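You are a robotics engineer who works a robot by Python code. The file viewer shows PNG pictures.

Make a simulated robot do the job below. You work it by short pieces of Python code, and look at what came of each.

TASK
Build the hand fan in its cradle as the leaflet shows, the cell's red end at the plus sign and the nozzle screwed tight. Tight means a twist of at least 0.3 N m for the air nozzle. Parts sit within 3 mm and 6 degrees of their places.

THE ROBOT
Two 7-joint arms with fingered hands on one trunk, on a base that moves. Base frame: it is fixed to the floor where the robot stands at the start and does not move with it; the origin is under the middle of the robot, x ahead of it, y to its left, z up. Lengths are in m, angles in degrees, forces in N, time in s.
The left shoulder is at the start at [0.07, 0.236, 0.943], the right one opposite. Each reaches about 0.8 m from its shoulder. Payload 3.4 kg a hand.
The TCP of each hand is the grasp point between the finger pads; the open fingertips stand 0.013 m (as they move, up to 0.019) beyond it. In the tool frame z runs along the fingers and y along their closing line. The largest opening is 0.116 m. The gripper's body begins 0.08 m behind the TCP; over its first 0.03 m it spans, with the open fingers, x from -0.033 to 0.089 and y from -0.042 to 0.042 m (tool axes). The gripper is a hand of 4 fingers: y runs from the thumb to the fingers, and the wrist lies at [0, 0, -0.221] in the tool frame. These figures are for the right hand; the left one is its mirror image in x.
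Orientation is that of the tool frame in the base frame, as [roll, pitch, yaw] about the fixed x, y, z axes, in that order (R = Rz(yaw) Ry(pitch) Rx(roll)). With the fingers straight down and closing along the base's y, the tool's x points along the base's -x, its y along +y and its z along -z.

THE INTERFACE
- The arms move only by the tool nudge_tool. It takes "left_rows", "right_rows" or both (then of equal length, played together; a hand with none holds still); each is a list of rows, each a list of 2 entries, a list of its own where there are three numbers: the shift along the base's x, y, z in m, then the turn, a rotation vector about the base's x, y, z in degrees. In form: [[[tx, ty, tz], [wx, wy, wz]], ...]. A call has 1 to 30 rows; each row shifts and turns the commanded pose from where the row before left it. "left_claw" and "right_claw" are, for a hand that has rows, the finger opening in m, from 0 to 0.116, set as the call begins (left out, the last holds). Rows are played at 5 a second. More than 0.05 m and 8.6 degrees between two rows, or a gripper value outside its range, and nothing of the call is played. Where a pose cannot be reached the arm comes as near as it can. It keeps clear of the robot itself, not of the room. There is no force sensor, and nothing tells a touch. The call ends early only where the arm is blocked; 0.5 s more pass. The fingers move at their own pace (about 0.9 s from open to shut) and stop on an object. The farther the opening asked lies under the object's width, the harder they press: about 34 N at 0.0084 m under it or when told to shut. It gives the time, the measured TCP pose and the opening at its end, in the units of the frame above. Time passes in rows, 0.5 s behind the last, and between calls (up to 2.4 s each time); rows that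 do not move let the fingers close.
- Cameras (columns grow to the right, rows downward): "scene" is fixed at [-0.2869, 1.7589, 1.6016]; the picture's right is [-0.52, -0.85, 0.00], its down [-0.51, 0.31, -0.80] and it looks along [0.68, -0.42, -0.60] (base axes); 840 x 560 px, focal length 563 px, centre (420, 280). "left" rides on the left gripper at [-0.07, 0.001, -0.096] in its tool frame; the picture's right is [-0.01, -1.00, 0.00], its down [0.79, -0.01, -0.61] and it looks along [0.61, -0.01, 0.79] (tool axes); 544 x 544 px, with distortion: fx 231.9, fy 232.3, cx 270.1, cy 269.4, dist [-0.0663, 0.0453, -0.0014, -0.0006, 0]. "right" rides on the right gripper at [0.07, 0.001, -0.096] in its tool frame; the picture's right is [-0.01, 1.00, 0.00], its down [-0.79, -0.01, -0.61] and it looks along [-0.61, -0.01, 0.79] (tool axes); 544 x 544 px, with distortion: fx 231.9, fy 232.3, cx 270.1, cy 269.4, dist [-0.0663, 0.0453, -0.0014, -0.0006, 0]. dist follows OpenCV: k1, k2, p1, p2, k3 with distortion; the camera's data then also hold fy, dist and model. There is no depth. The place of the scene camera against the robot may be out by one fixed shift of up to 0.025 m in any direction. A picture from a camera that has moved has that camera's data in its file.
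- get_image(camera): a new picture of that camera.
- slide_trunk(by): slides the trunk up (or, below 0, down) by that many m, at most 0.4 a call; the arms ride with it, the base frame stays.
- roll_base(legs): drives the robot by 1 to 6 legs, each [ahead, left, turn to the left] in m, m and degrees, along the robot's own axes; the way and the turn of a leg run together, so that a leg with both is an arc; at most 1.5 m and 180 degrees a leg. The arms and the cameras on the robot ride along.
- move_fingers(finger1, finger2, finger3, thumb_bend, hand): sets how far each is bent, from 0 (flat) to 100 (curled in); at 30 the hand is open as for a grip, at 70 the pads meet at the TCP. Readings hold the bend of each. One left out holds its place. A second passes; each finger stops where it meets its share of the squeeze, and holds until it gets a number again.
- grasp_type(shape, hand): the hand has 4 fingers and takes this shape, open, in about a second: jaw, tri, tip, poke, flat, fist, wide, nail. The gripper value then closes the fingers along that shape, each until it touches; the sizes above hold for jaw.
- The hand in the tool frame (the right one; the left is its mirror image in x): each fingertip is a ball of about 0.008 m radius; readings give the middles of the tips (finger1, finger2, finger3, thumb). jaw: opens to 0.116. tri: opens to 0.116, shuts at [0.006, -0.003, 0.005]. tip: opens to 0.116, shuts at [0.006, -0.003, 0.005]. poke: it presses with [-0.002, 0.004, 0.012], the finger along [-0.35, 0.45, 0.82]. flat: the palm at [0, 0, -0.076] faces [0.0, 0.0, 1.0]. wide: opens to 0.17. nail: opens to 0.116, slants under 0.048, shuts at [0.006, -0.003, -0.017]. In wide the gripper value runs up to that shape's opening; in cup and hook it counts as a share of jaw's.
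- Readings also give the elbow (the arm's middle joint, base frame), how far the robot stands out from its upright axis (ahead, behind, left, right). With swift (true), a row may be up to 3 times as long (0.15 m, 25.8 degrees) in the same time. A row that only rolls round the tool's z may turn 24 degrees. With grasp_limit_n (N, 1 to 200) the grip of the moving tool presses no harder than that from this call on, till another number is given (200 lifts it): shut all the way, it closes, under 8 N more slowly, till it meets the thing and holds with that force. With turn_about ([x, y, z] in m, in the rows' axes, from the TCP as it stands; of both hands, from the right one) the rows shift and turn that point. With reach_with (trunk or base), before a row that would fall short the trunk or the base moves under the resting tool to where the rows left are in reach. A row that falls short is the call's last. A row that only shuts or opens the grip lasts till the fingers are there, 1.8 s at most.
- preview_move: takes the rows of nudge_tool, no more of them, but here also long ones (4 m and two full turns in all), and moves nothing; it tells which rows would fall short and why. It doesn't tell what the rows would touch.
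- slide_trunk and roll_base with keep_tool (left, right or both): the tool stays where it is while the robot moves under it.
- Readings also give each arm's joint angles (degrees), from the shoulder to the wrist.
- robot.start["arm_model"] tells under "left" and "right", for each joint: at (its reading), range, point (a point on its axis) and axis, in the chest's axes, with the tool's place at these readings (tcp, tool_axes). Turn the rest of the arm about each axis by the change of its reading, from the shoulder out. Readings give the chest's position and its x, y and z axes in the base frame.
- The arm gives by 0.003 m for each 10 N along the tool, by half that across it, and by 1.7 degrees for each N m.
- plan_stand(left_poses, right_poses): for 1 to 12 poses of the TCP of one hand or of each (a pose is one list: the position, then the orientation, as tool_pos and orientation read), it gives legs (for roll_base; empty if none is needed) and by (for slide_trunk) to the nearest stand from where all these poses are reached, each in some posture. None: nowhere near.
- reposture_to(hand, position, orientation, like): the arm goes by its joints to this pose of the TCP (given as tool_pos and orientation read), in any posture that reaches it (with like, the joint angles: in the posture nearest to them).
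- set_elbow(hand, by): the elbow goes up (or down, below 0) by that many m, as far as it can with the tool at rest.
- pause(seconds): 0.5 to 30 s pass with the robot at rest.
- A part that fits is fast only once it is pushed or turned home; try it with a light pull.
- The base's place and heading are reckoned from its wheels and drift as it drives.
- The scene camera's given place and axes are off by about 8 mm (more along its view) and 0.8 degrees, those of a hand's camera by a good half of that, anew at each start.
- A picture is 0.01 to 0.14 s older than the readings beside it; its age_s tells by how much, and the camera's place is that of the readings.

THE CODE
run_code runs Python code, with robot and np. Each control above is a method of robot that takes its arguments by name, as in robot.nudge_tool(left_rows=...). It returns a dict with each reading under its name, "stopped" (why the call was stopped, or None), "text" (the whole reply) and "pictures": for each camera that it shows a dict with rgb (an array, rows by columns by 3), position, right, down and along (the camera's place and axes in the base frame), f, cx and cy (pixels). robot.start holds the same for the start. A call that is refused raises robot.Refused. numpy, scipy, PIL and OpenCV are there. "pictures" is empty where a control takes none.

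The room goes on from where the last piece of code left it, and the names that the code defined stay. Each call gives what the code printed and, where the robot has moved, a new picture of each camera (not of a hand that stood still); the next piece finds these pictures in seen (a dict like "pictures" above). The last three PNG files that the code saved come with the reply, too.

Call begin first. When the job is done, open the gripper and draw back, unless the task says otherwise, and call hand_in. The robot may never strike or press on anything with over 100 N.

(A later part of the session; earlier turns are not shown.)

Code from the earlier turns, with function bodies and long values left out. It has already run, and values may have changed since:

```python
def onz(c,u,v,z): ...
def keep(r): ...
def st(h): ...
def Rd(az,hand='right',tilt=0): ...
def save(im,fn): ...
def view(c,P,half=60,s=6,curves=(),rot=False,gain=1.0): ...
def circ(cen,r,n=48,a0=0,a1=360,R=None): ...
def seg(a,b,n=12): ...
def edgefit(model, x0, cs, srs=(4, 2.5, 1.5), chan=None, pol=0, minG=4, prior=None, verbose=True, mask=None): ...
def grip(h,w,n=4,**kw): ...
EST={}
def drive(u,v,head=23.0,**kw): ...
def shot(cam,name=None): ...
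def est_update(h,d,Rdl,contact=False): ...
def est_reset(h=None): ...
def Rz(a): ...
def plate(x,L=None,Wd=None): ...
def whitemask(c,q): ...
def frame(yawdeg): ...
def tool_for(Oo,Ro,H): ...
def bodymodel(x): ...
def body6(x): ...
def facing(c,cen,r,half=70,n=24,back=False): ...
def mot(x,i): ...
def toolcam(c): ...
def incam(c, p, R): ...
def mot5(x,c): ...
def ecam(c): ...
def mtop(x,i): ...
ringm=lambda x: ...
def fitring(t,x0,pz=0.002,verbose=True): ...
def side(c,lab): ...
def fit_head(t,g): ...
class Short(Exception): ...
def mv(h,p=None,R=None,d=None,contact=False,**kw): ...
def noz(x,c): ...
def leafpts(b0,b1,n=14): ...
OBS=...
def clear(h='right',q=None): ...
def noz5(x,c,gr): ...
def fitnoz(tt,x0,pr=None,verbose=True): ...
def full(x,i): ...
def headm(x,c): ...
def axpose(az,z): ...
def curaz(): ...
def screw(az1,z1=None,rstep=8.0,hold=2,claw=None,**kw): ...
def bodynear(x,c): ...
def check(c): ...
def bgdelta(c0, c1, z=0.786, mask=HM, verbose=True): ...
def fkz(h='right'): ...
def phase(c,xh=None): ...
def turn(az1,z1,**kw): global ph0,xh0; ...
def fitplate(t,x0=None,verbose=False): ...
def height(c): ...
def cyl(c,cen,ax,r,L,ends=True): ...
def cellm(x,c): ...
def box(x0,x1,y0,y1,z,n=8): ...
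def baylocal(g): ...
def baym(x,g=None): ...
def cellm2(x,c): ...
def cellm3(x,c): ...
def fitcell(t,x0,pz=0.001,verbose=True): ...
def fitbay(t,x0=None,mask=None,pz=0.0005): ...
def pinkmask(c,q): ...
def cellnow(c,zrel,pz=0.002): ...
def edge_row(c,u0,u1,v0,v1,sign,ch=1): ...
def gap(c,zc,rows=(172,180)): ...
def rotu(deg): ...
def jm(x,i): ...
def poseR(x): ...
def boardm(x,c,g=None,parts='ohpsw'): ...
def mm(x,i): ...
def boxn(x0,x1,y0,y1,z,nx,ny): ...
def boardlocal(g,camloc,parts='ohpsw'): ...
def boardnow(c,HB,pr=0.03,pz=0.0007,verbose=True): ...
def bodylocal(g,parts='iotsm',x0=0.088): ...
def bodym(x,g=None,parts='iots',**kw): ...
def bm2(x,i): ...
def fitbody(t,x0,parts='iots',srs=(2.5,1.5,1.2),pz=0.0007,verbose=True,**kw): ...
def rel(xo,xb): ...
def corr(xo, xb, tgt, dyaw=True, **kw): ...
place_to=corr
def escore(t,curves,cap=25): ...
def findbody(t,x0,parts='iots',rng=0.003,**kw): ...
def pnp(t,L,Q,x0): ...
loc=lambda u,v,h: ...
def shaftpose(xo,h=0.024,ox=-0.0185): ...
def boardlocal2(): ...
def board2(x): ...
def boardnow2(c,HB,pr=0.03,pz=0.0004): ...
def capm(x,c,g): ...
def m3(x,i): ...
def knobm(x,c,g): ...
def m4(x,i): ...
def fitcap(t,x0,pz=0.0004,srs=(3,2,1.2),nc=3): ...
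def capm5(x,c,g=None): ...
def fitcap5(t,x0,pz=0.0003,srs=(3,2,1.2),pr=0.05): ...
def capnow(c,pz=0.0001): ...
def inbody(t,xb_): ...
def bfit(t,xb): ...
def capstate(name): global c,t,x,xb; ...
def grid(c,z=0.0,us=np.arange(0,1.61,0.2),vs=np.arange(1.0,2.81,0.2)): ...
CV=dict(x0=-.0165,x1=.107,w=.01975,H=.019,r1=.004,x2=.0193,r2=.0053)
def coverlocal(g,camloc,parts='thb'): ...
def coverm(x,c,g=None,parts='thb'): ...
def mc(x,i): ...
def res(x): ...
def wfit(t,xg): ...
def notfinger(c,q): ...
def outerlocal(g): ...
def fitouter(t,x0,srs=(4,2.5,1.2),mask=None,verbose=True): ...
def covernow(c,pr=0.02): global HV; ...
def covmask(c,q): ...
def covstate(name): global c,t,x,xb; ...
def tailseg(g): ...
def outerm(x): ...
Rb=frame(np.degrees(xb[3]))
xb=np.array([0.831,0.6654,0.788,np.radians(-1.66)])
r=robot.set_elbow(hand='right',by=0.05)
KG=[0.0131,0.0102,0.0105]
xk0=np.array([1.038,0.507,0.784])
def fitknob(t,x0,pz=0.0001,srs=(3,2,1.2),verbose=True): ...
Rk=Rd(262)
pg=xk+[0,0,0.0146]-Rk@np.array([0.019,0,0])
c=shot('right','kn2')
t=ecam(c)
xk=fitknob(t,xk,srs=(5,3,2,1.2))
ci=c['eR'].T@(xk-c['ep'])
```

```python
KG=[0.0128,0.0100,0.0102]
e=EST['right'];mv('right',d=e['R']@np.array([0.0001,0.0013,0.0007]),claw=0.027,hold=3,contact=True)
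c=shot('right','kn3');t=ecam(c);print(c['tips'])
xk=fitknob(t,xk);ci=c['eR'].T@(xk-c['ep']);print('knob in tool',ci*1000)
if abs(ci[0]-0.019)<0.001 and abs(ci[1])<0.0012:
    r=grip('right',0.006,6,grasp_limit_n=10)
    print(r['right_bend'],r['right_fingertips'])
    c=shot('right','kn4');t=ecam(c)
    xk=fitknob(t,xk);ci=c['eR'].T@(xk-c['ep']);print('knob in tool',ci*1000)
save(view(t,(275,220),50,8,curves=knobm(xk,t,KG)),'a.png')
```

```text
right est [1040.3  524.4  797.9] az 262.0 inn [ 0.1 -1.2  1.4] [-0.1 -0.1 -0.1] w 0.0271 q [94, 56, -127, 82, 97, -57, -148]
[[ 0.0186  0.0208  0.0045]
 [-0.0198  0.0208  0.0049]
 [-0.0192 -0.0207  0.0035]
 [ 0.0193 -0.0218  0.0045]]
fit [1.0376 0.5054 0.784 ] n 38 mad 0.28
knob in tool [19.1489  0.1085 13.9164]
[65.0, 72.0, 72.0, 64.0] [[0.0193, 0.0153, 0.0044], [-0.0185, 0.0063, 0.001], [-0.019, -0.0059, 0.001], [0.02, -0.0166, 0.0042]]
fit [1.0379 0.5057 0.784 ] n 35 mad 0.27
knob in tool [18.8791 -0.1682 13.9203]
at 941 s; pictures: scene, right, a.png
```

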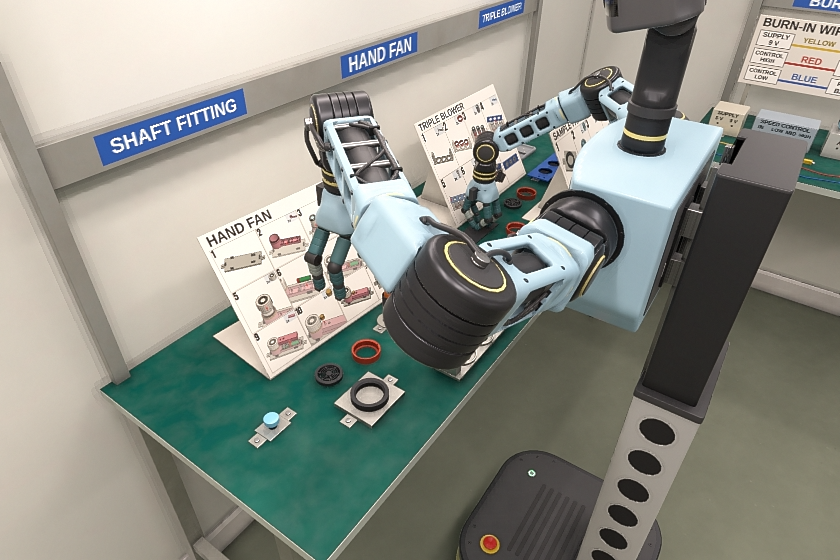

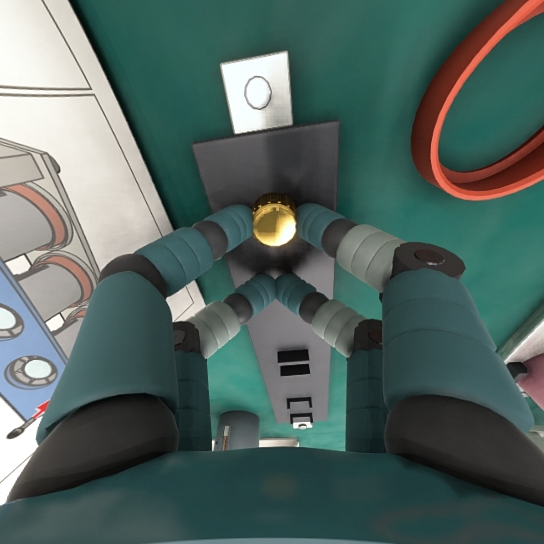

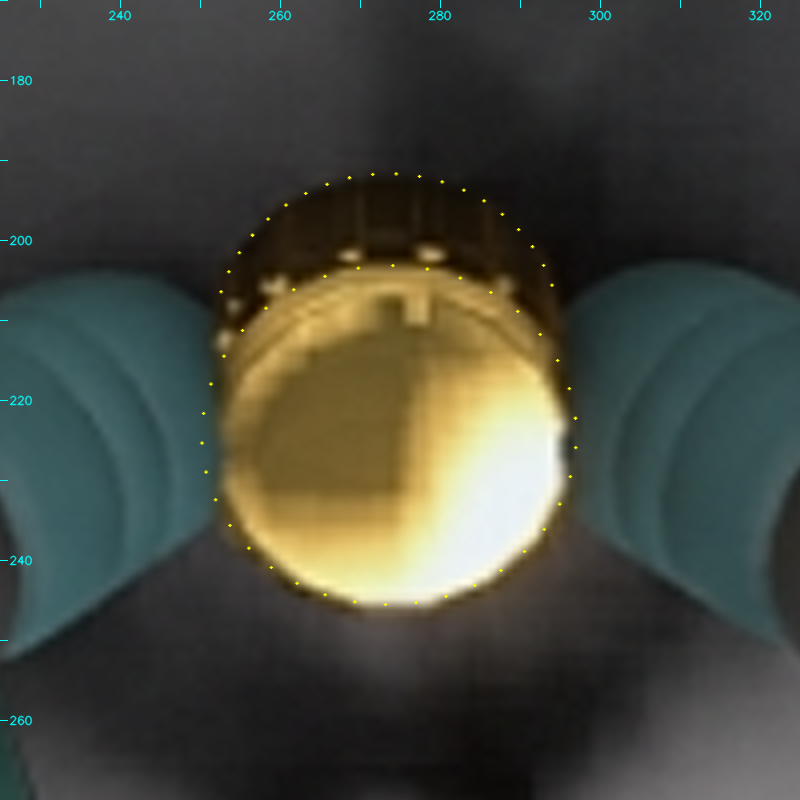

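```python
HK=dict(p=ci.copy())
def knobnow(c):
    t=ecam(c)
    def mdl(x,i):
        o=np.array(x[:3]);a=np.degrees(np.arctan2(*(t['position']-o)[1::-1]))
        return [circ(o+[0,0,KG[0]],KG[1],16,a-50,a+50),circ(o+[0,0,KG[0]],KG[1]-0.0001,16,a+125,a+235),circ(o,KG[2],20,a-60,a+60)]
    g=c['ep']+c['eR']@HK['p']
    x=edgefit(mdl,g,[t],srs=(3,2,1.2),minG=8,prior=lambda x:np.array([(x[2]-g[2])/0.0001]),verbose=False)
    print('  knob in hand',(c['eR'].T@(x-c['ep'])*1000).round(2));return t,x
knobnow(c)
mv('right',d=[-0.003,0.002,0.02],step=0.006,hold=1)
c=shot('right','kn5');knobnow(c)
mv('right',np.array([0.97,0.555,0.86]),Rd(265),step=0.025);clear()
for k in range(6):
    r=robot.move_fingers(finger2=28,finger3=28,hand='right');keep(r);print(r['right_bend'],r['right_fingertips'][1:3])
    if r['right_fingertips'][1][1]>0.058: break
c=shot('right','kn6');t,x=knobnow(c)
save(view(t,(275,220),50,8,curves=knobm(x,t,KG)),'a.png')
```

```text
knob in hand [18.87 -0.05 13.92]
right est [1037.6  526.1  817.9] az 262.0 inn [ 1.  -1.2  0. ] [-0.1 -0.1 -0.1] w 0.0167 q [96, 58, -126, 86, 96, -60, -147]
  knob in hand [18.87 -0.07 13.92]
right est [969.9 554.8 860.1] az 264.8 inn [-0.3 -0.9  0.4] [-0.2  0.1 -0.3] w 0.0167 q [105, 72, -125, 110, 87, -69, -138]
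  clear: upper 192(SF), fore 74(SF), hand 98(SF), cam 65(SF) elbow [0.726 0.408 1.197]
[66.0, 58.0, 58.0, 63.0] [[-0.0188, 0.0261, 0.0061], [-0.0192, -0.025, 0.0065]]
[66.0, 46.0, 46.0, 63.0] [[-0.0192, 0.0433, 0.0069], [-0.0193, -0.0431, 0.007]]
[66.0, 39.0, 39.0, 63.0] [[-0.019, 0.0528, 0.0048], [-0.0193, -0.0528, 0.0061]]
[66.0, 36.0, 34.0, 63.0] [[-0.0189, 0.0576, 0.0053], [-0.0188, -0.0602, 0.006]]
[66.0, 32.0, 29.0, 63.0] [[-0.0185, 0.0638, 0.0055], [-0.0191, -0.0677, 0.0049]]
  knob in hand [18.79 -0.54 13.92]
at 949 s; pictures: scene, right, a.png
```

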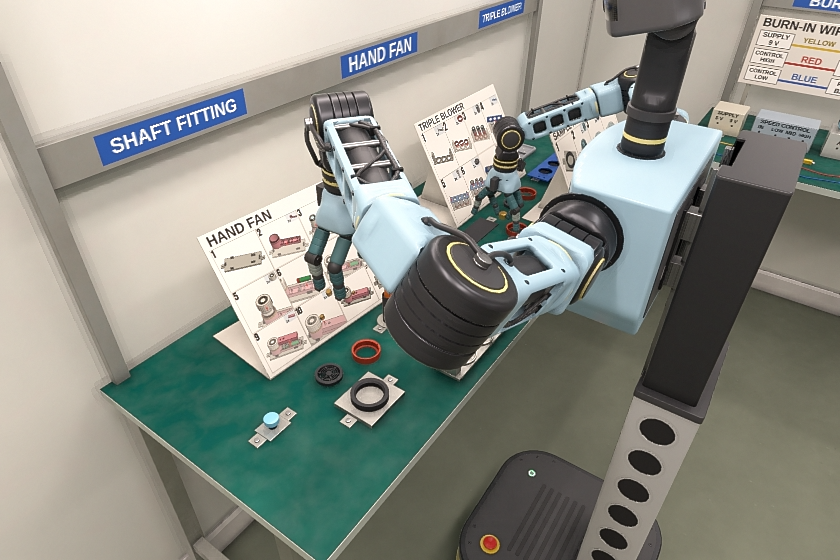

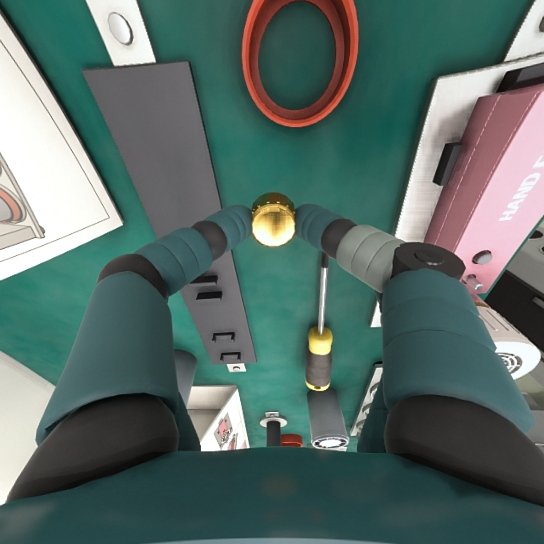

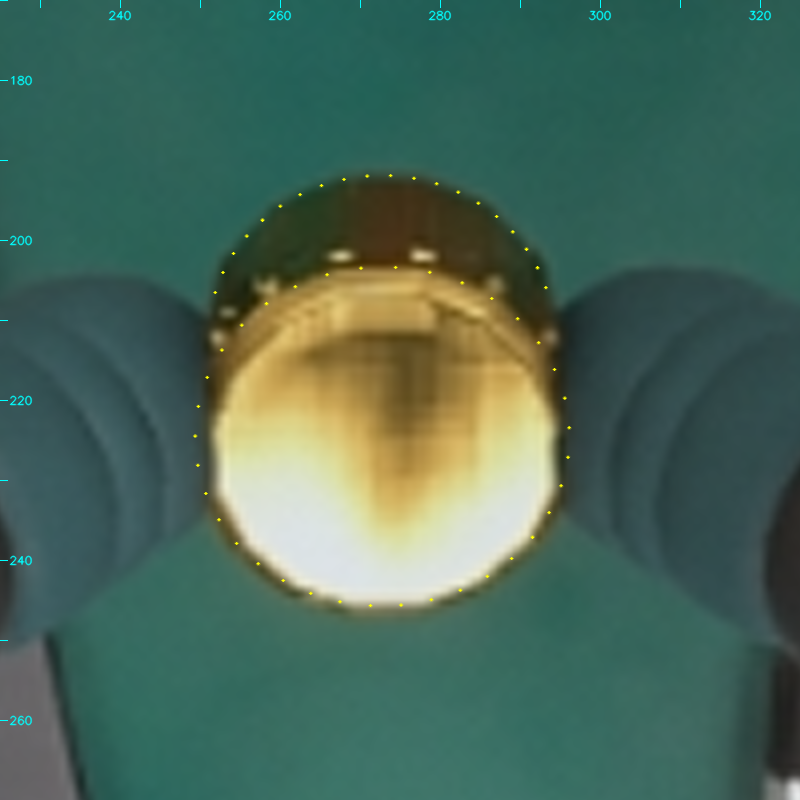

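```python
HK['p']=c['eR'].T@(x-c['ep'])
xb=np.array([0.831,0.6654,0.788,np.radians(-1.66)]);Rb=frame(np.degrees(xb[3]));Rk=Rd(268.4)
mv('right',np.array([0.93,0.57,0.90]),Rk,step=0.025)
mv('right',np.array([0.829,0.585,0.90]),Rk,step=0.025)
mv('right',xb[:3]+Rb@np.array([0.051,0,0.078])-Rk@HK['p'],Rk,step=0.012,hold=3);clear()
c=shot('right','kn7');t,x=knobnow(c)
def knmask(c,q):
    return ~((q[:,1]>190)&(q[:,1]<250))&~((q[:,1]>=250)&(np.abs(q[:,0]-274)>70))&(q[:,1]<440)
xb=fitouter(t,xb,mask=knmask);Rb=frame(np.degrees(xb[3]));print(Rb.T@(x-xb[:3])*1000)
SH=np.array([0.051,-0.0004,0.0428])
save(view(t,(272,220),(130,210),2,curves=knobm(x,t,KG)+outerm(xb)),'b.png')
save(view(t,(275,185),45,9,curves=[circ(xb[:3]+Rb@SH,0.003,16),circ(xb[:3]+Rb@np.array([0.0703,-0.0003,0.0367]),0.0042,16)]),'a.png')
```

```text
right est [929.6 569.9 900.5] az 268.4 inn [-1.5 -0.2  1.9] [-0.  -0.1  0.1] w 0.0161 q [109, 81, -123, 123, 84, -76, -137]
right est [829.3 585.1 900.1] az 268.4 inn [1.2 0.3 0.5] [0.1 0.1 0.1] w 0.0161 q [105, 100, -121, 144, 75, -82, -133]
  !! off by [  2.4 -40.3  15.2] [0.01 0.3  0.1 ]
right est [829.5 633.2 879.9] az 268.4 inn [  2.4 -40.3  15.2] [0.  0.3 0.1] w 0.0161 q [104, 98, -122, 144, 74, -81, -130]
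['right hand out of reach, approached as far as the arm can: row 2 (row 2: joint 4 at its end (1 is at the shoulder); short by 0.011 m and 0.0 degrees)']
Traceback (most recent call last):
  File "code195", line 5, in <module>
    mv('right',xb[:3]+Rb@np.array([0.051,0,0.078])-Rk@HK['p'],Rk,step=0.012,hold=3);clear()
    ~~^^^^^^^^^^^^^^^^^^^^^^^^^^^^^^^^^^^^^^^^^^^^^^^^^^^^^^^^^^^^^^^^^^^^^^^^^^^^^
  File "code62", line 8, in mv
    est_reset(h);print([l for l in r['text'].split('\n') if 'short' in l or 'row' in l]);raise Short('off target')
                                                                                         ^^^^^^^^^^^^^^^^^^^^^^^^^
Short: off target
at 953 s; pictures: scene, right
```

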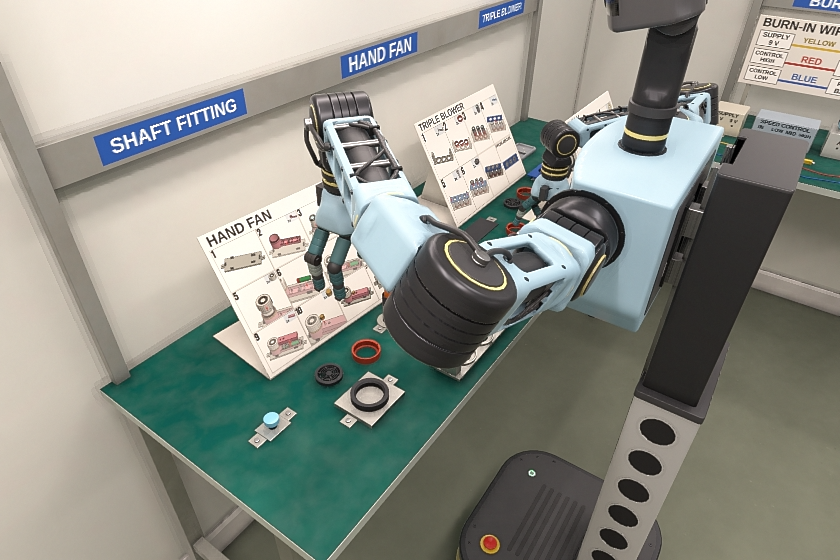

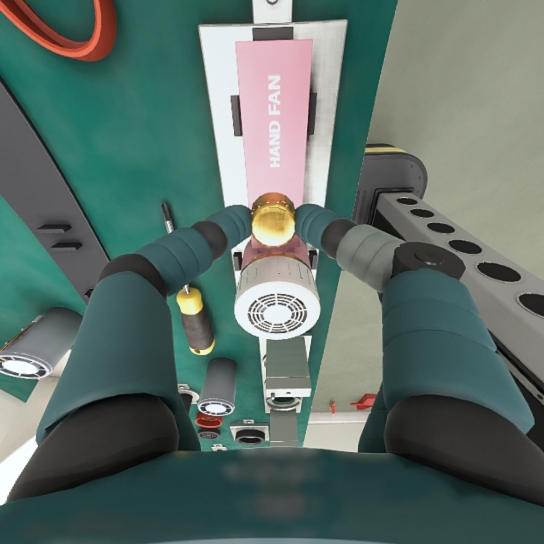

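```python
r=drive(0.485,0.90);print(r['stopped']);st('right')
mv('right',np.array([0.829,0.595,0.895]),Rk,step=0.02,hold=3);clear()
c=shot('right','kn7');t,x=knobnow(c)
def knmask(c,q):
    return ~((q[:,1]>190)&(q[:,1]<250))&~((q[:,1]>=250)&(np.abs(q[:,0]-274)>70))&(q[:,1]<440)
xb=fitouter(t,xb,mask=knmask,srs=(12,8,4,2.5,1.2));Rb=frame(np.degrees(xb[3]));print(Rb.T@(x-xb[:3])*1000)
save(view(t,(272,220),(130,210),2,curves=knobm(x,t,KG)+outerm(xb)),'b.png')
```

```text
base [0.4894 0.9004 0.    ] 22.8
None
right B [0.7702 0.596  0.8957] az 268.7 z [-0.003  0.002 -1.   ] w 0.0161 q [103.8, 97.5, -122.2, 144.1, 74.0, -80.9, -130.1] t 954.5
right est [829.3 594.9 894.1] az 268.4 inn [ 0.5 -0.2 -1.7] [-0.  -0.1 -0.3] w 0.0161 q [103, 85, -120, 132, 80, -77, -130]
  clear: upper 287(SF), fore 166(SF), hand 141(SF), cam 101(SF) elbow [0.61  0.392 1.188]
  knob in hand [18.87 -0.54 13.92]
 outer [832.4 665.5 788.7] -1.52
[89.5952 -0.731  91.5011]
at 956 s; pictures: scene, right, left, b.png
```

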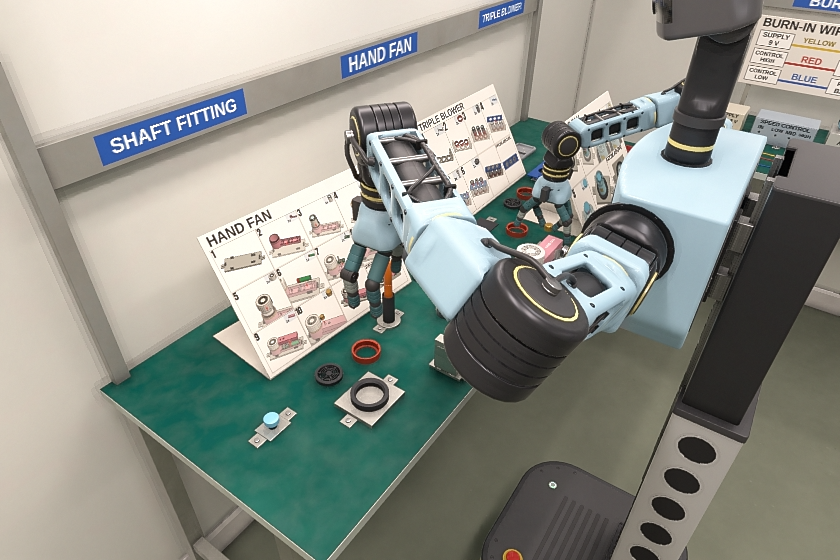

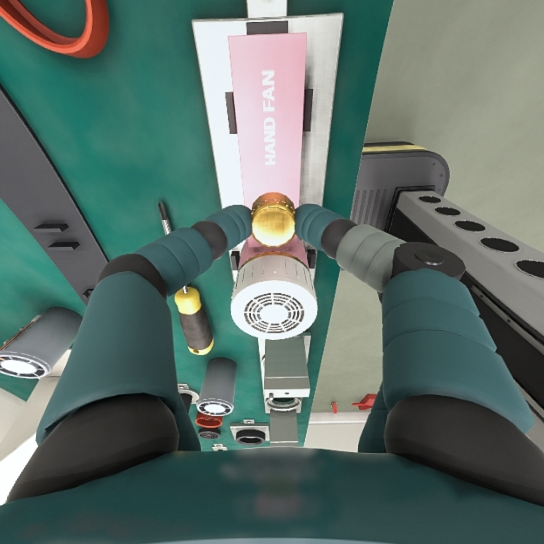

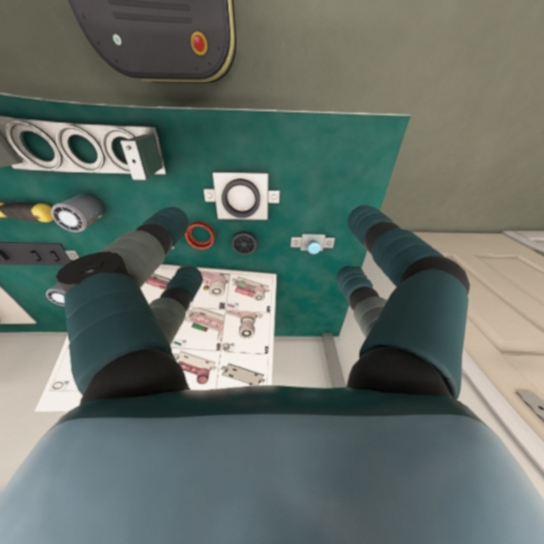

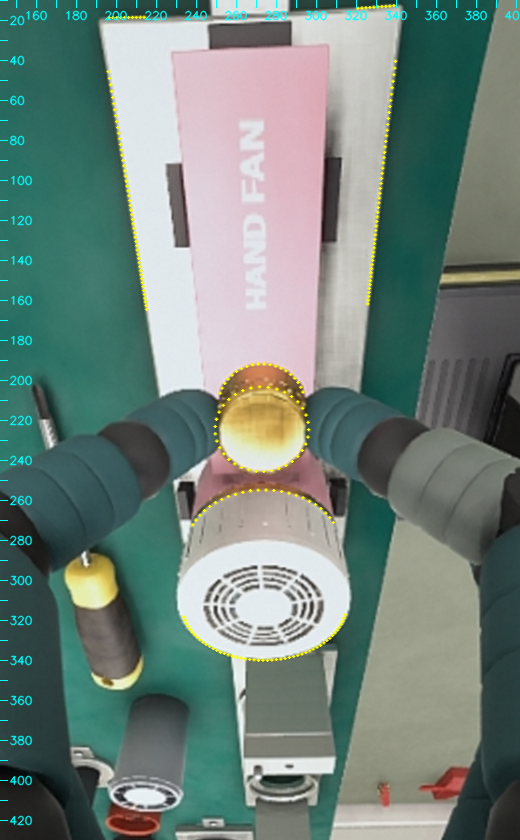

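```python
SH=np.array([0.051,-0.0004,0.0428])
place_to(np.r_[x,0],xb,[0.051,-0.0004,0.080],dyaw=False,step=0.012,hold=3)
c=shot('right','kn8');t,x=knobnow(c)
xb=fitouter(t,xb,mask=knmask);Rb=frame(np.degrees(xb[3]));print(Rb.T@(x-xb[:3])*1000)
save(view(t,(272,220),(130,210),2,curves=knobm(x,t,KG)+outerm(xb)),'b.png')
save(view(t,(275,175),45,9,curves=[circ(xb[:3]+Rb@SH,0.003,16),circ(xb[:3]+Rb@np.array([0.0703,-0.0003,0.0367]),0.0042,16)]),'a.png')
```

```text
right est [830.5 633.4 882.9] az 268.4 inn [-0.5 -0.1  0.9] [-0.1 -0.1 -0.3] w 0.0161 q [100, 77, -120, 133, 78, -74, -121]
  knob in hand [19.1  -0.46 13.93]
 outer [832.5 664.2 789.2] -1.62
[49.8929 -0.7431 79.8443]
at 957 s; pictures: scene, right, b.png, a.png
```

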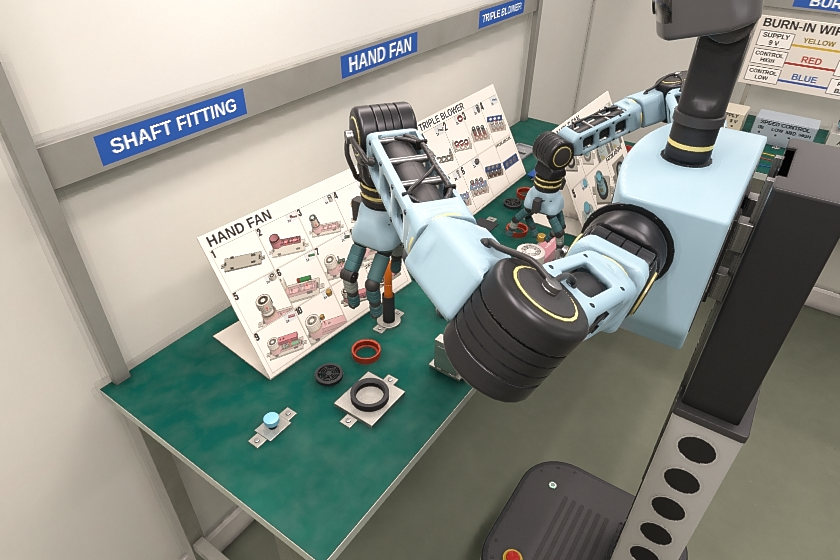

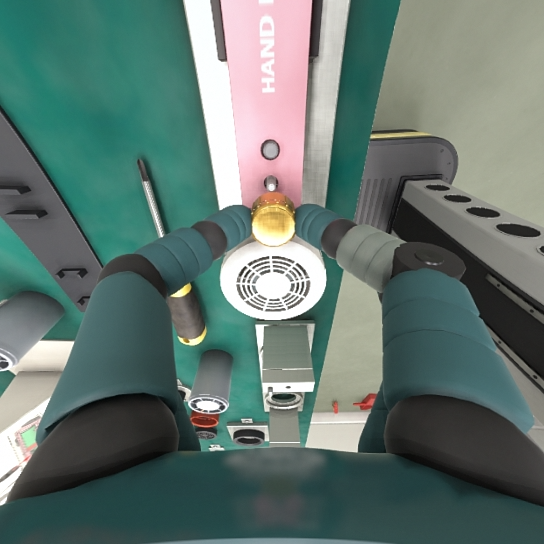

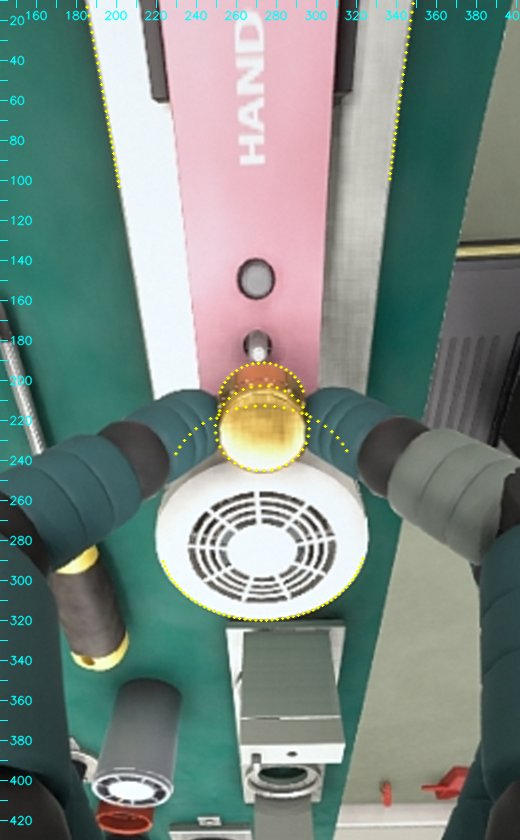

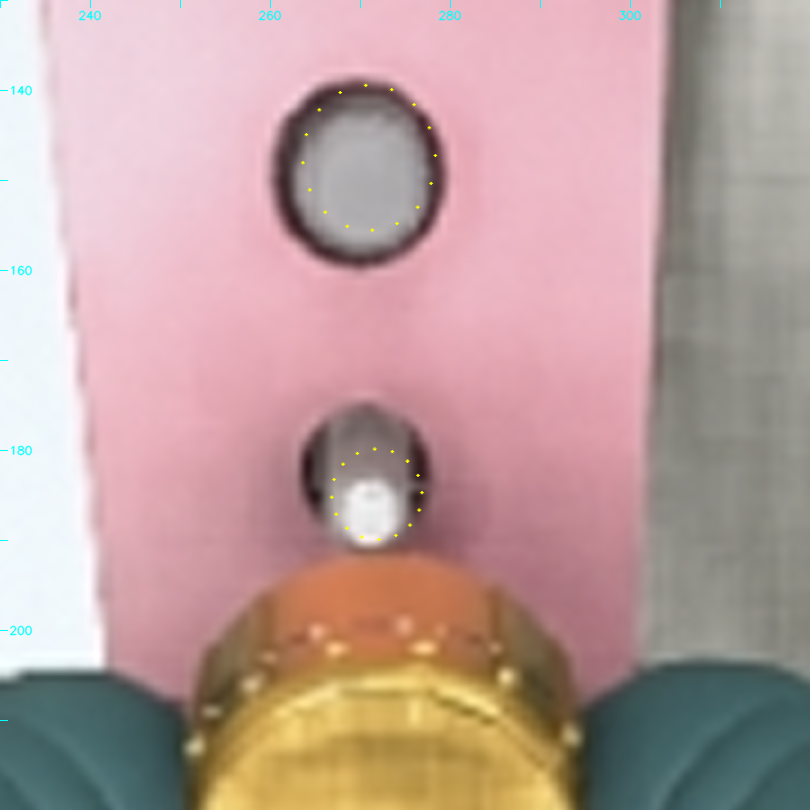

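```python
def topm(x,both=False,x0=0.008):
    R=frame(np.degrees(x[3]));cu=[seg([x0,s*CV['w'],0],[0.085,s*CV['w'],0],50) for s in(-1,1)]+[circ([CV['x2'],0,0],CV['r2'],32)]
    if both: cu+=[circ([0,0,0],CV['r1'],10,50,110),circ([0,0,0],CV['r1'],10,-110,-50),circ([0,0,0],CV['r1'],12,-50,50)]
    return [np.array(x[:3])+a@R.T for a in cu]
def fittop(t,x0,both=False,srs=(3,2,1.2),pz=0.002):
    x=edgefit(lambda x,i:topm(x,both),x0,[t],srs=srs,minG=8,chan=[0,1,0],pol=[0,0,-1,-1,-1,-1],mask=lambda c,q:q[:,1]<189,verbose=False,prior=lambda x:np.array([(x[2]-x0[2])/pz]))
    print(' top',(x[:3]*1000).round(1),'%.2f'%np.degrees(x[3]));return x
xt=fittop(t,np.r_[xb[:3]+Rb@np.array([0.0502,0,0.034]),xb[3]],True);Rt_=frame(np.degrees(xt[3]))
SHT=Rt_.T@(onz(t,271.2,187.0,xt[2]+0.0088)-xt[:3]);print('shaft in cover top frame',SHT*1000,'cap',Rt_.T@(onz(t,270.3,150,xt[2]+0.0027)-xt[:3])*1000)
print('knob',Rt_.T@(x-xt[:3])*1000)
save(view(t,(272,150),(50,60),7,curves=topm(xt,True)),'a.png')
```

```text
top [831.7 614.4 820.8] -1.54
shaft in cover top frame [-0.8076 -0.5422  8.8   ] cap [18.8328 -0.4586  2.7   ]
knob [ 0.0985 -1.2996 48.2151]
at 957 s; pictures: a.png
```

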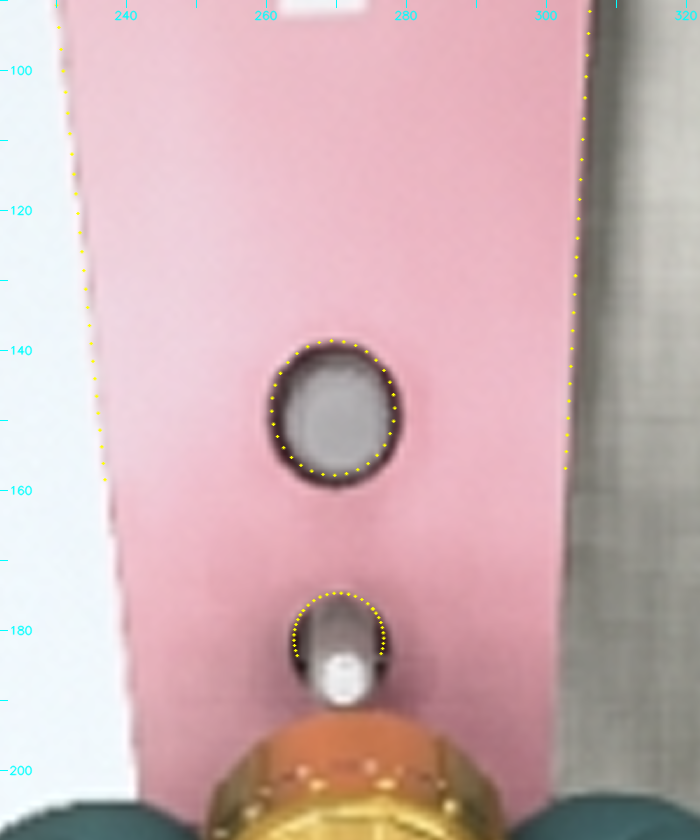

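```python
TG=dict(w=0.0199,r2=0.0055,r1=0.0044,x2=0.0192)
def topm(x,both=False,g=None):
    g=TG if g is None else g
    R=frame(np.degrees(x[3]));cu=[seg([0.008,s*g['w'],0],[0.085,s*g['w'],0],50) for s in(-1,1)]+[circ([g['x2'],0,0],g['r2'],32)]
    if both: cu+=[circ([0,0,0],g['r1'],10,55,125),circ([0,0,0],g['r1'],10,-125,-55),circ([0,0,0],g['r1'],12,-45,45)]
    return [np.array(x[:3])+a@R.T for a in cu]
tk=list(TG)
y=edgefit(lambda x,i:topm(x[:4],True,dict(zip(tk,x[4:]))),np.r_[xt[0],xt[1]+0.0004,0.8228,xt[3],[TG[k] for k in tk]],[t],srs=(2,1.2),minG=8,chan=[0,1,0],pol=[0,0,-1,-1,-1,-1],mask=lambda c,q:q[:,1]<189,prior=lambda x:np.array([(x[2]-0.8228)/0.0001]))
TG=dict(zip(tk,map(float,y[4:])));xt=y[:4];Rt_=frame(np.degrees(xt[3]))
SHT=Rt_.T@(onz(t,271.2,187.0,xt[2]+0.0088)-xt[:3]);print('shaft in cover top frame',SHT*1000,'cap',Rt_.T@(onz(t,270.3,150,xt[2]+0.0027)-xt[:3])*1000)
print('knob',Rt_.T@(x-xt[:3])*1000)
save(view(t,(272,150),(50,60),7,curves=topm(xt,True)),'a.png')
def knstate(name):
    global c,t,x,xt
    c=shot('right',name);t,x=knobnow(c);xt=fittop(t,xt,pz=0.001);p=frame(np.degrees(xt[3])).T@(x-xt[:3]);print('  knob rel shaft top',((p-SHT)*1000).round(2));return p-SHT
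place_to(np.r_[x,0],xt,SHT+[0,0,0.020],dyaw=False,step=0.008)
mv('right',d=[0,0,-0.0155],step=0.006,hold=3)
knstate('kn9')
save(view(t,(272,190),(60,70),6,curves=topm(xt)+knobm(x,t,KG)),'b.png')
```

```text
fit [ 0.8316  0.6146  0.8228 -0.0249  0.0196  0.0057  0.0047  0.0192] n 158 mad 0.07
shaft in cover top frame [ 0.0997 -0.4112  8.8   ] cap [19.4465 -0.3674  2.7   ]
knob [ 0.3427 -1.1535 46.2076]
right est [831.2 633.2 865.5] az 268.4 inn [-0.  -1.7 -0.1] [-0.1 -0.1 -0.3] w 0.0161 q [98, 76, -121, 131, 76, -72, -120]
right est [831.3 633.2 850.4] az 268.4 inn [ 0.3 -0.   1.6] [-0.1 -0.1 -0.3] w 0.0161 q [96, 74, -122, 130, 74, -69, -119]
  knob in hand [18.86 -0.5  13.92]
 top [830.6 613.9 821.8] -1.43
  knob rel shaft top [-0.52  1.06  5.88]
at 960 s; pictures: scene, right, a.png, b.png
```

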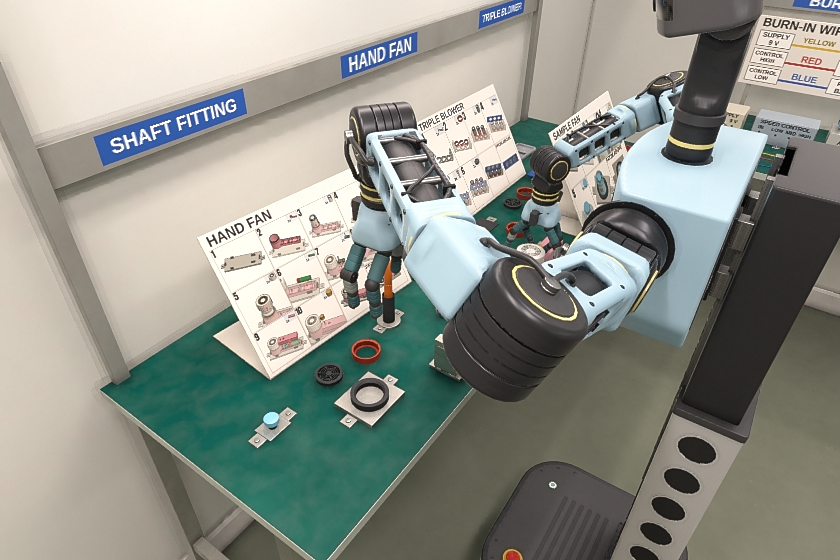

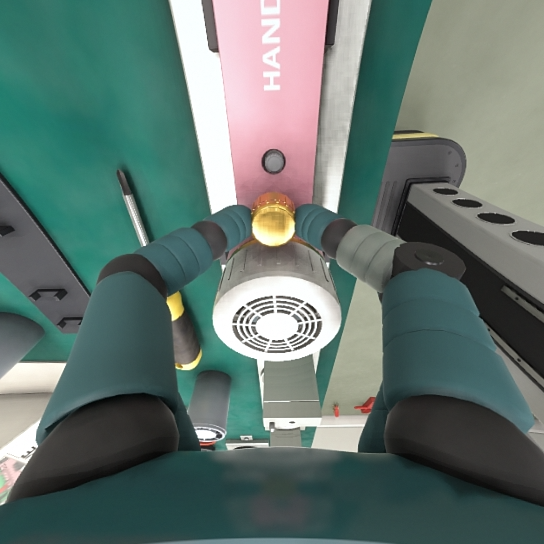

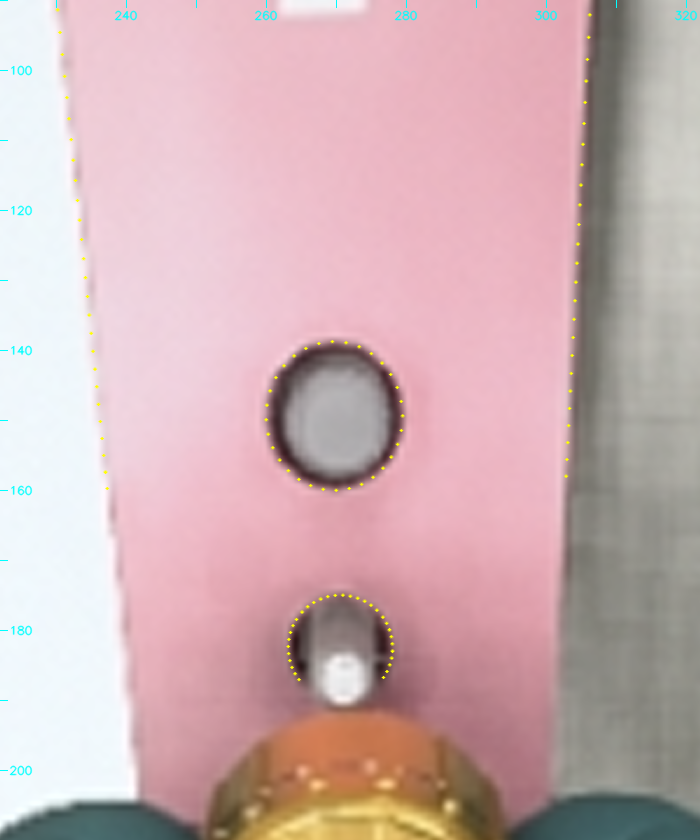

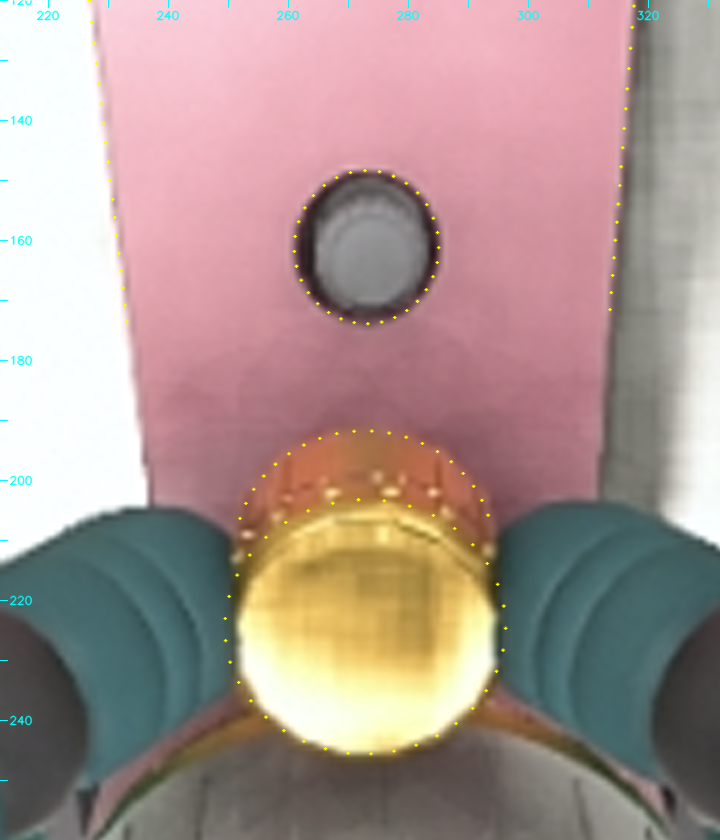

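```python
Rt_=frame(np.degrees(xt[3]))
mv('right',d=Rt_@np.array([0.0004,-0.0008,-0.0035]),step=0.002,hold=2,contact=True)
p=knstate('kn10')
if np.linalg.norm(p[:2])>0.00045:
    mv('right',d=Rt_@np.array([-0.7*p[0],-0.7*p[1],-0.0008]),step=0.002,hold=2,contact=True)
    p=knstate('kn10')
save(view(t,(272,190),(60,70),6,curves=topm(xt)+knobm(x,t,KG)),'b.png')
```

```text
right est [830.5 632.8 846.9] az 268.4 inn [-0.1  0.5  0.8] [-0.  -0.1 -0.3] w 0.0161 q [96, 74, -122, 130, 73, -68, -119]
  knob in hand [18.85 -0.51 13.92]
 top [830.5 613.2 821.5] -1.42
  knob rel shaft top [-0.89  0.31  2.6 ]
right est [830.2 632.2 846.1] az 268.4 inn [0.8 1.2 0.7] [-0.  -0.1 -0.3] w 0.0161 q [96, 74, -123, 130, 73, -68, -120]
  knob in hand [18.9  -0.47 13.92]
 top [830.9 613.9 821.5] -1.42
  knob rel shaft top [ 0.5  -0.32  1.83]
at 961 s; pictures: scene, right, b.png
```

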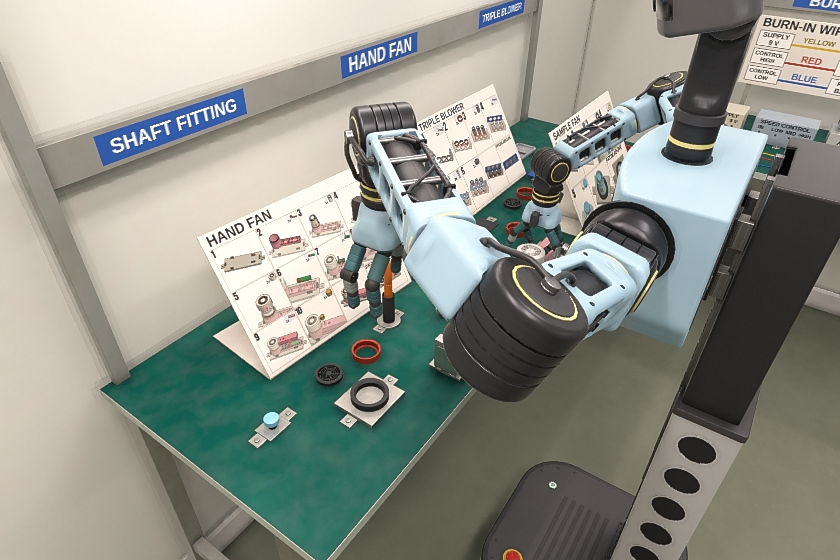

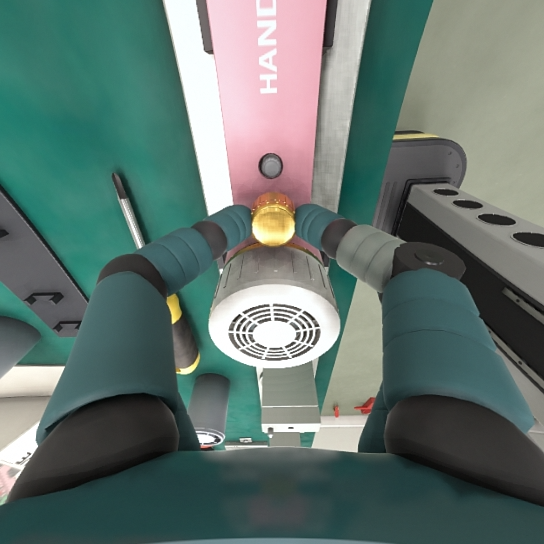

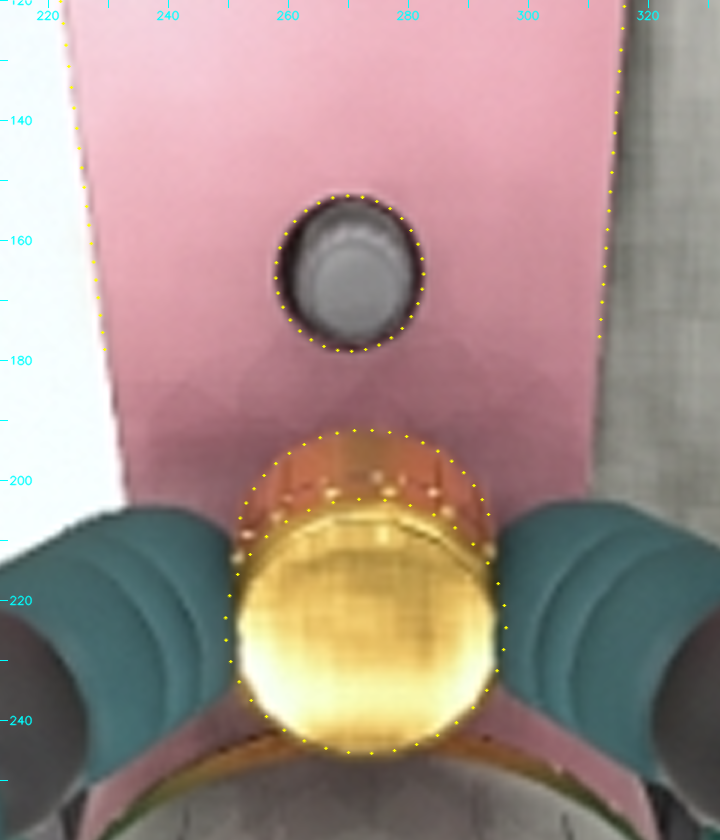

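```python
for k in range(3):
    mv('right',d=Rt_@np.array([-0.0002 if k==0 else 0,0.0001 if k==0 else 0,-0.002]),step=0.001,hold=1,contact=True)
    p=knstate('kn11');ci=c['eR'].T@(x-c['ep']);print('   lag %.1f'%((0.8217-xt[2])*1000),c['tips'][[0,3]].round(4).tolist())
    if 0.8217-xt[2]>0.0013 or np.linalg.norm(ci[:2]-HK['p'][:2])>0.0008: break
save(view(t,(272,190),(60,70),6,curves=topm(xt)+knobm(c['ep']+c['eR']@HK['p'],t,KG)),'b.png')
```

```text
right est [830.3 632.4 844.1] az 268.4 inn [0.3 0.7 0.3] [-0.  -0.1 -0.3] w 0.0161 q [95, 73, -123, 129, 73, -68, -119]
  knob in hand [18.83 -0.52 13.92]
 top [830.  613.8 821.6] -1.43
  knob rel shaft top [ 0.1   0.74 -0.24]
   lag 0.1 [[0.0193, 0.0153, 0.0044], [0.02, -0.0166, 0.0042]]
right est [830.3 632.4 842.1] az 268.4 inn [0.7 0.5 1.2] [-0.  -0.1 -0.3] w 0.0161 q [95, 73, -123, 129, 72, -68, -119]
  knob in hand [18.39 -0.63 13.92]
 top [830.6 613.9 821.5] -1.38
  knob rel shaft top [-0.22  0.21 -2.11]
   lag 0.2 [[0.0193, 0.0153, 0.0044], [0.02, -0.0166, 0.0042]]
right est [830.3 632.4 840.1] az 268.4 inn [ 1.  -0.4  0.4] [-0.1 -0.1 -0.3] w 0.0161 q [94, 73, -123, 129, 72, -67, -119]
  knob in hand [18.23 -0.41 13.92]
 top [830.2 613.7 822.9] -1.38
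  knob rel shaft top [-0.5   0.48 -5.52]
   lag -1.2 [[0.0193, 0.0153, 0.0044], [0.02, -0.0166, 0.0042]]
at 964 s; pictures: scene, right, b.png
```

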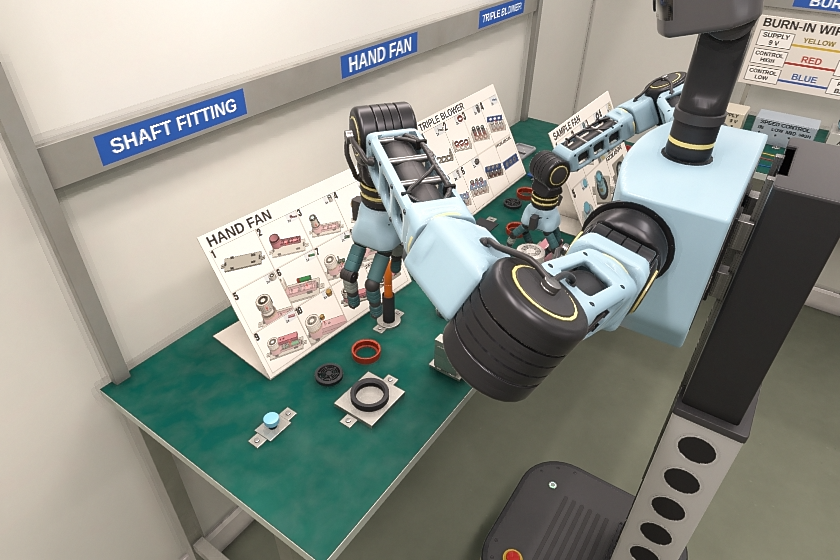

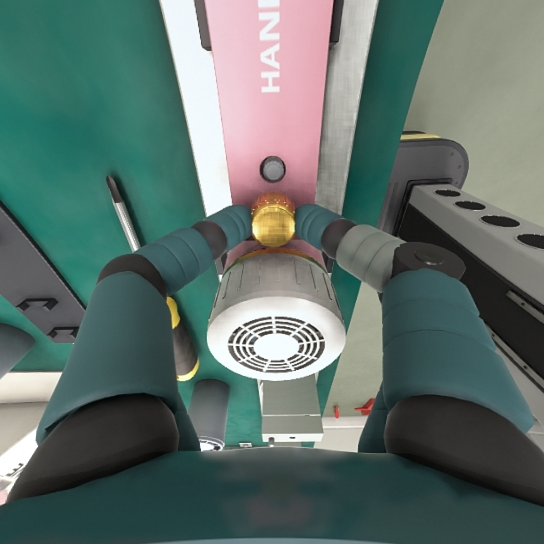

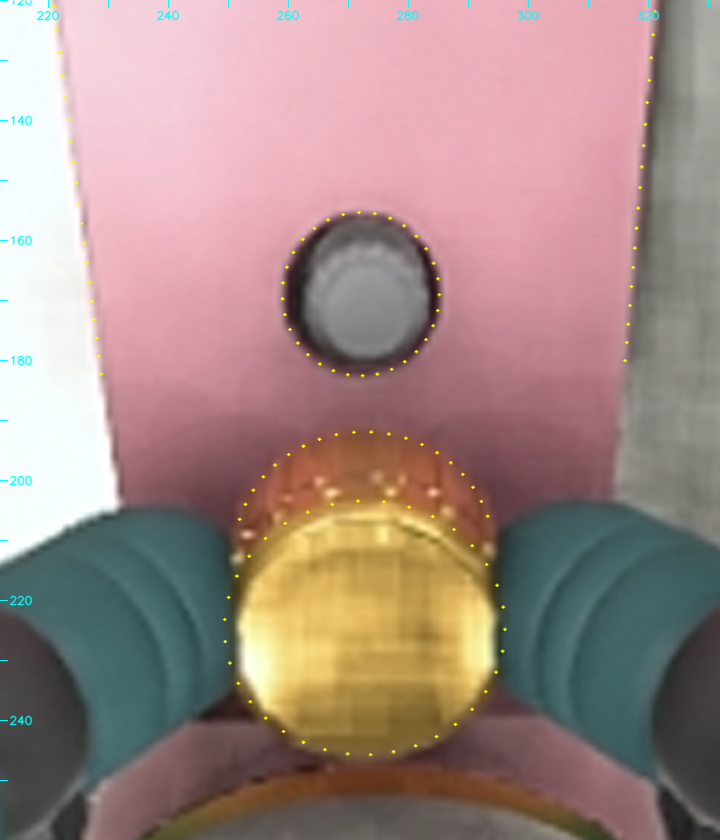

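```python
c0=c
for k in range(4):
    mv('right',d=[0,0,-0.0017],step=0.00085,hold=1,contact=True)
    p=knstate('kn12');dd=bgdelta(c0,c);print('   lag %.1f'%((0.8217-xt[2])*1000),c['tips'][[0,3]].round(4).tolist())
    if dd[2]>3.0: break
save(view(t,(272,190),(60,70),6,curves=topm(xt)+knobm(c['ep']+c['eR']@HK['p'],t,KG)),'b.png')
```

```text
right est [830.3 632.4 838.4] az 268.4 inn [-0.   0.1  0.4] [-0.1 -0.1 -0.3] w 0.0161 q [94, 73, -123, 129, 72, -67, -119]
  knob in hand [18.28 -0.18 13.93]
 top [830.7 613.4 821.7] -1.44
  knob rel shaft top [-0.8  -0.29 -6.11]
  bg: d(mm) [-0.33  0.51  1.37] dyaw -0.23 n 48 mad 0.12
   lag -0.0 [[0.0193, 0.0153, 0.0044], [0.02, -0.0166, 0.0042]]
right est [830.3 632.4 836.7] az 268.4 inn [-2.   0.2  0.2] [-0.  -0.1 -0.3] w 0.0161 q [94, 73, -123, 129, 72, -67, -119]
  knob in hand [18.67 -0.97 13.91]
 top [831.8 613.6 821.6] -1.43
  knob rel shaft top [-0.13 -0.61 -7.67]
  bg: d(mm) [-2.1   0.23  0.98] dyaw -0.07 n 46 mad 0.21
   lag 0.1 [[0.0193, 0.0153, 0.0044], [0.02, -0.0166, 0.0042]]
right est [830.3 632.4 835. ] az 268.4 inn [-1.9 -0.2  0.2] [-0.1 -0.2 -0.3] w 0.0161 q [94, 73, -123, 129, 71, -67, -119]
  knob in hand [18.54 -1.17 13.91]
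 top [831.5 613.7 821.3] -1.43
  knob rel shaft top [-0.21 -0.07 -9.01]
  bg: d(mm) [-1.49  0.21  1.47] dyaw -0.15 n 46 mad 0.29
   lag 0.4 [[0.0193, 0.0153, 0.0044], [0.02, -0.0166, 0.0042]]
right est [830.3 632.4 833.3] az 268.4 inn [0.2 0.2 2.6] [-0.1 -0.2 -0.2] w 0.016 q [94, 73, -123, 128, 71, -67, -119]
  knob in hand [18.28 -1.03 13.91]
 top [831.2 613.8 820. ] -1.40
  knob rel shaft top [-0.39  0.04 -9.49]
  bg: d(mm) [-1.08  0.12  2.79] dyaw -0.29 n 47 mad 0.38
   lag 1.7 [[0.0193, 0.0153, 0.0044], [0.02, -0.0166, 0.0042]]
at 968 s; pictures: scene, right, b.png
```

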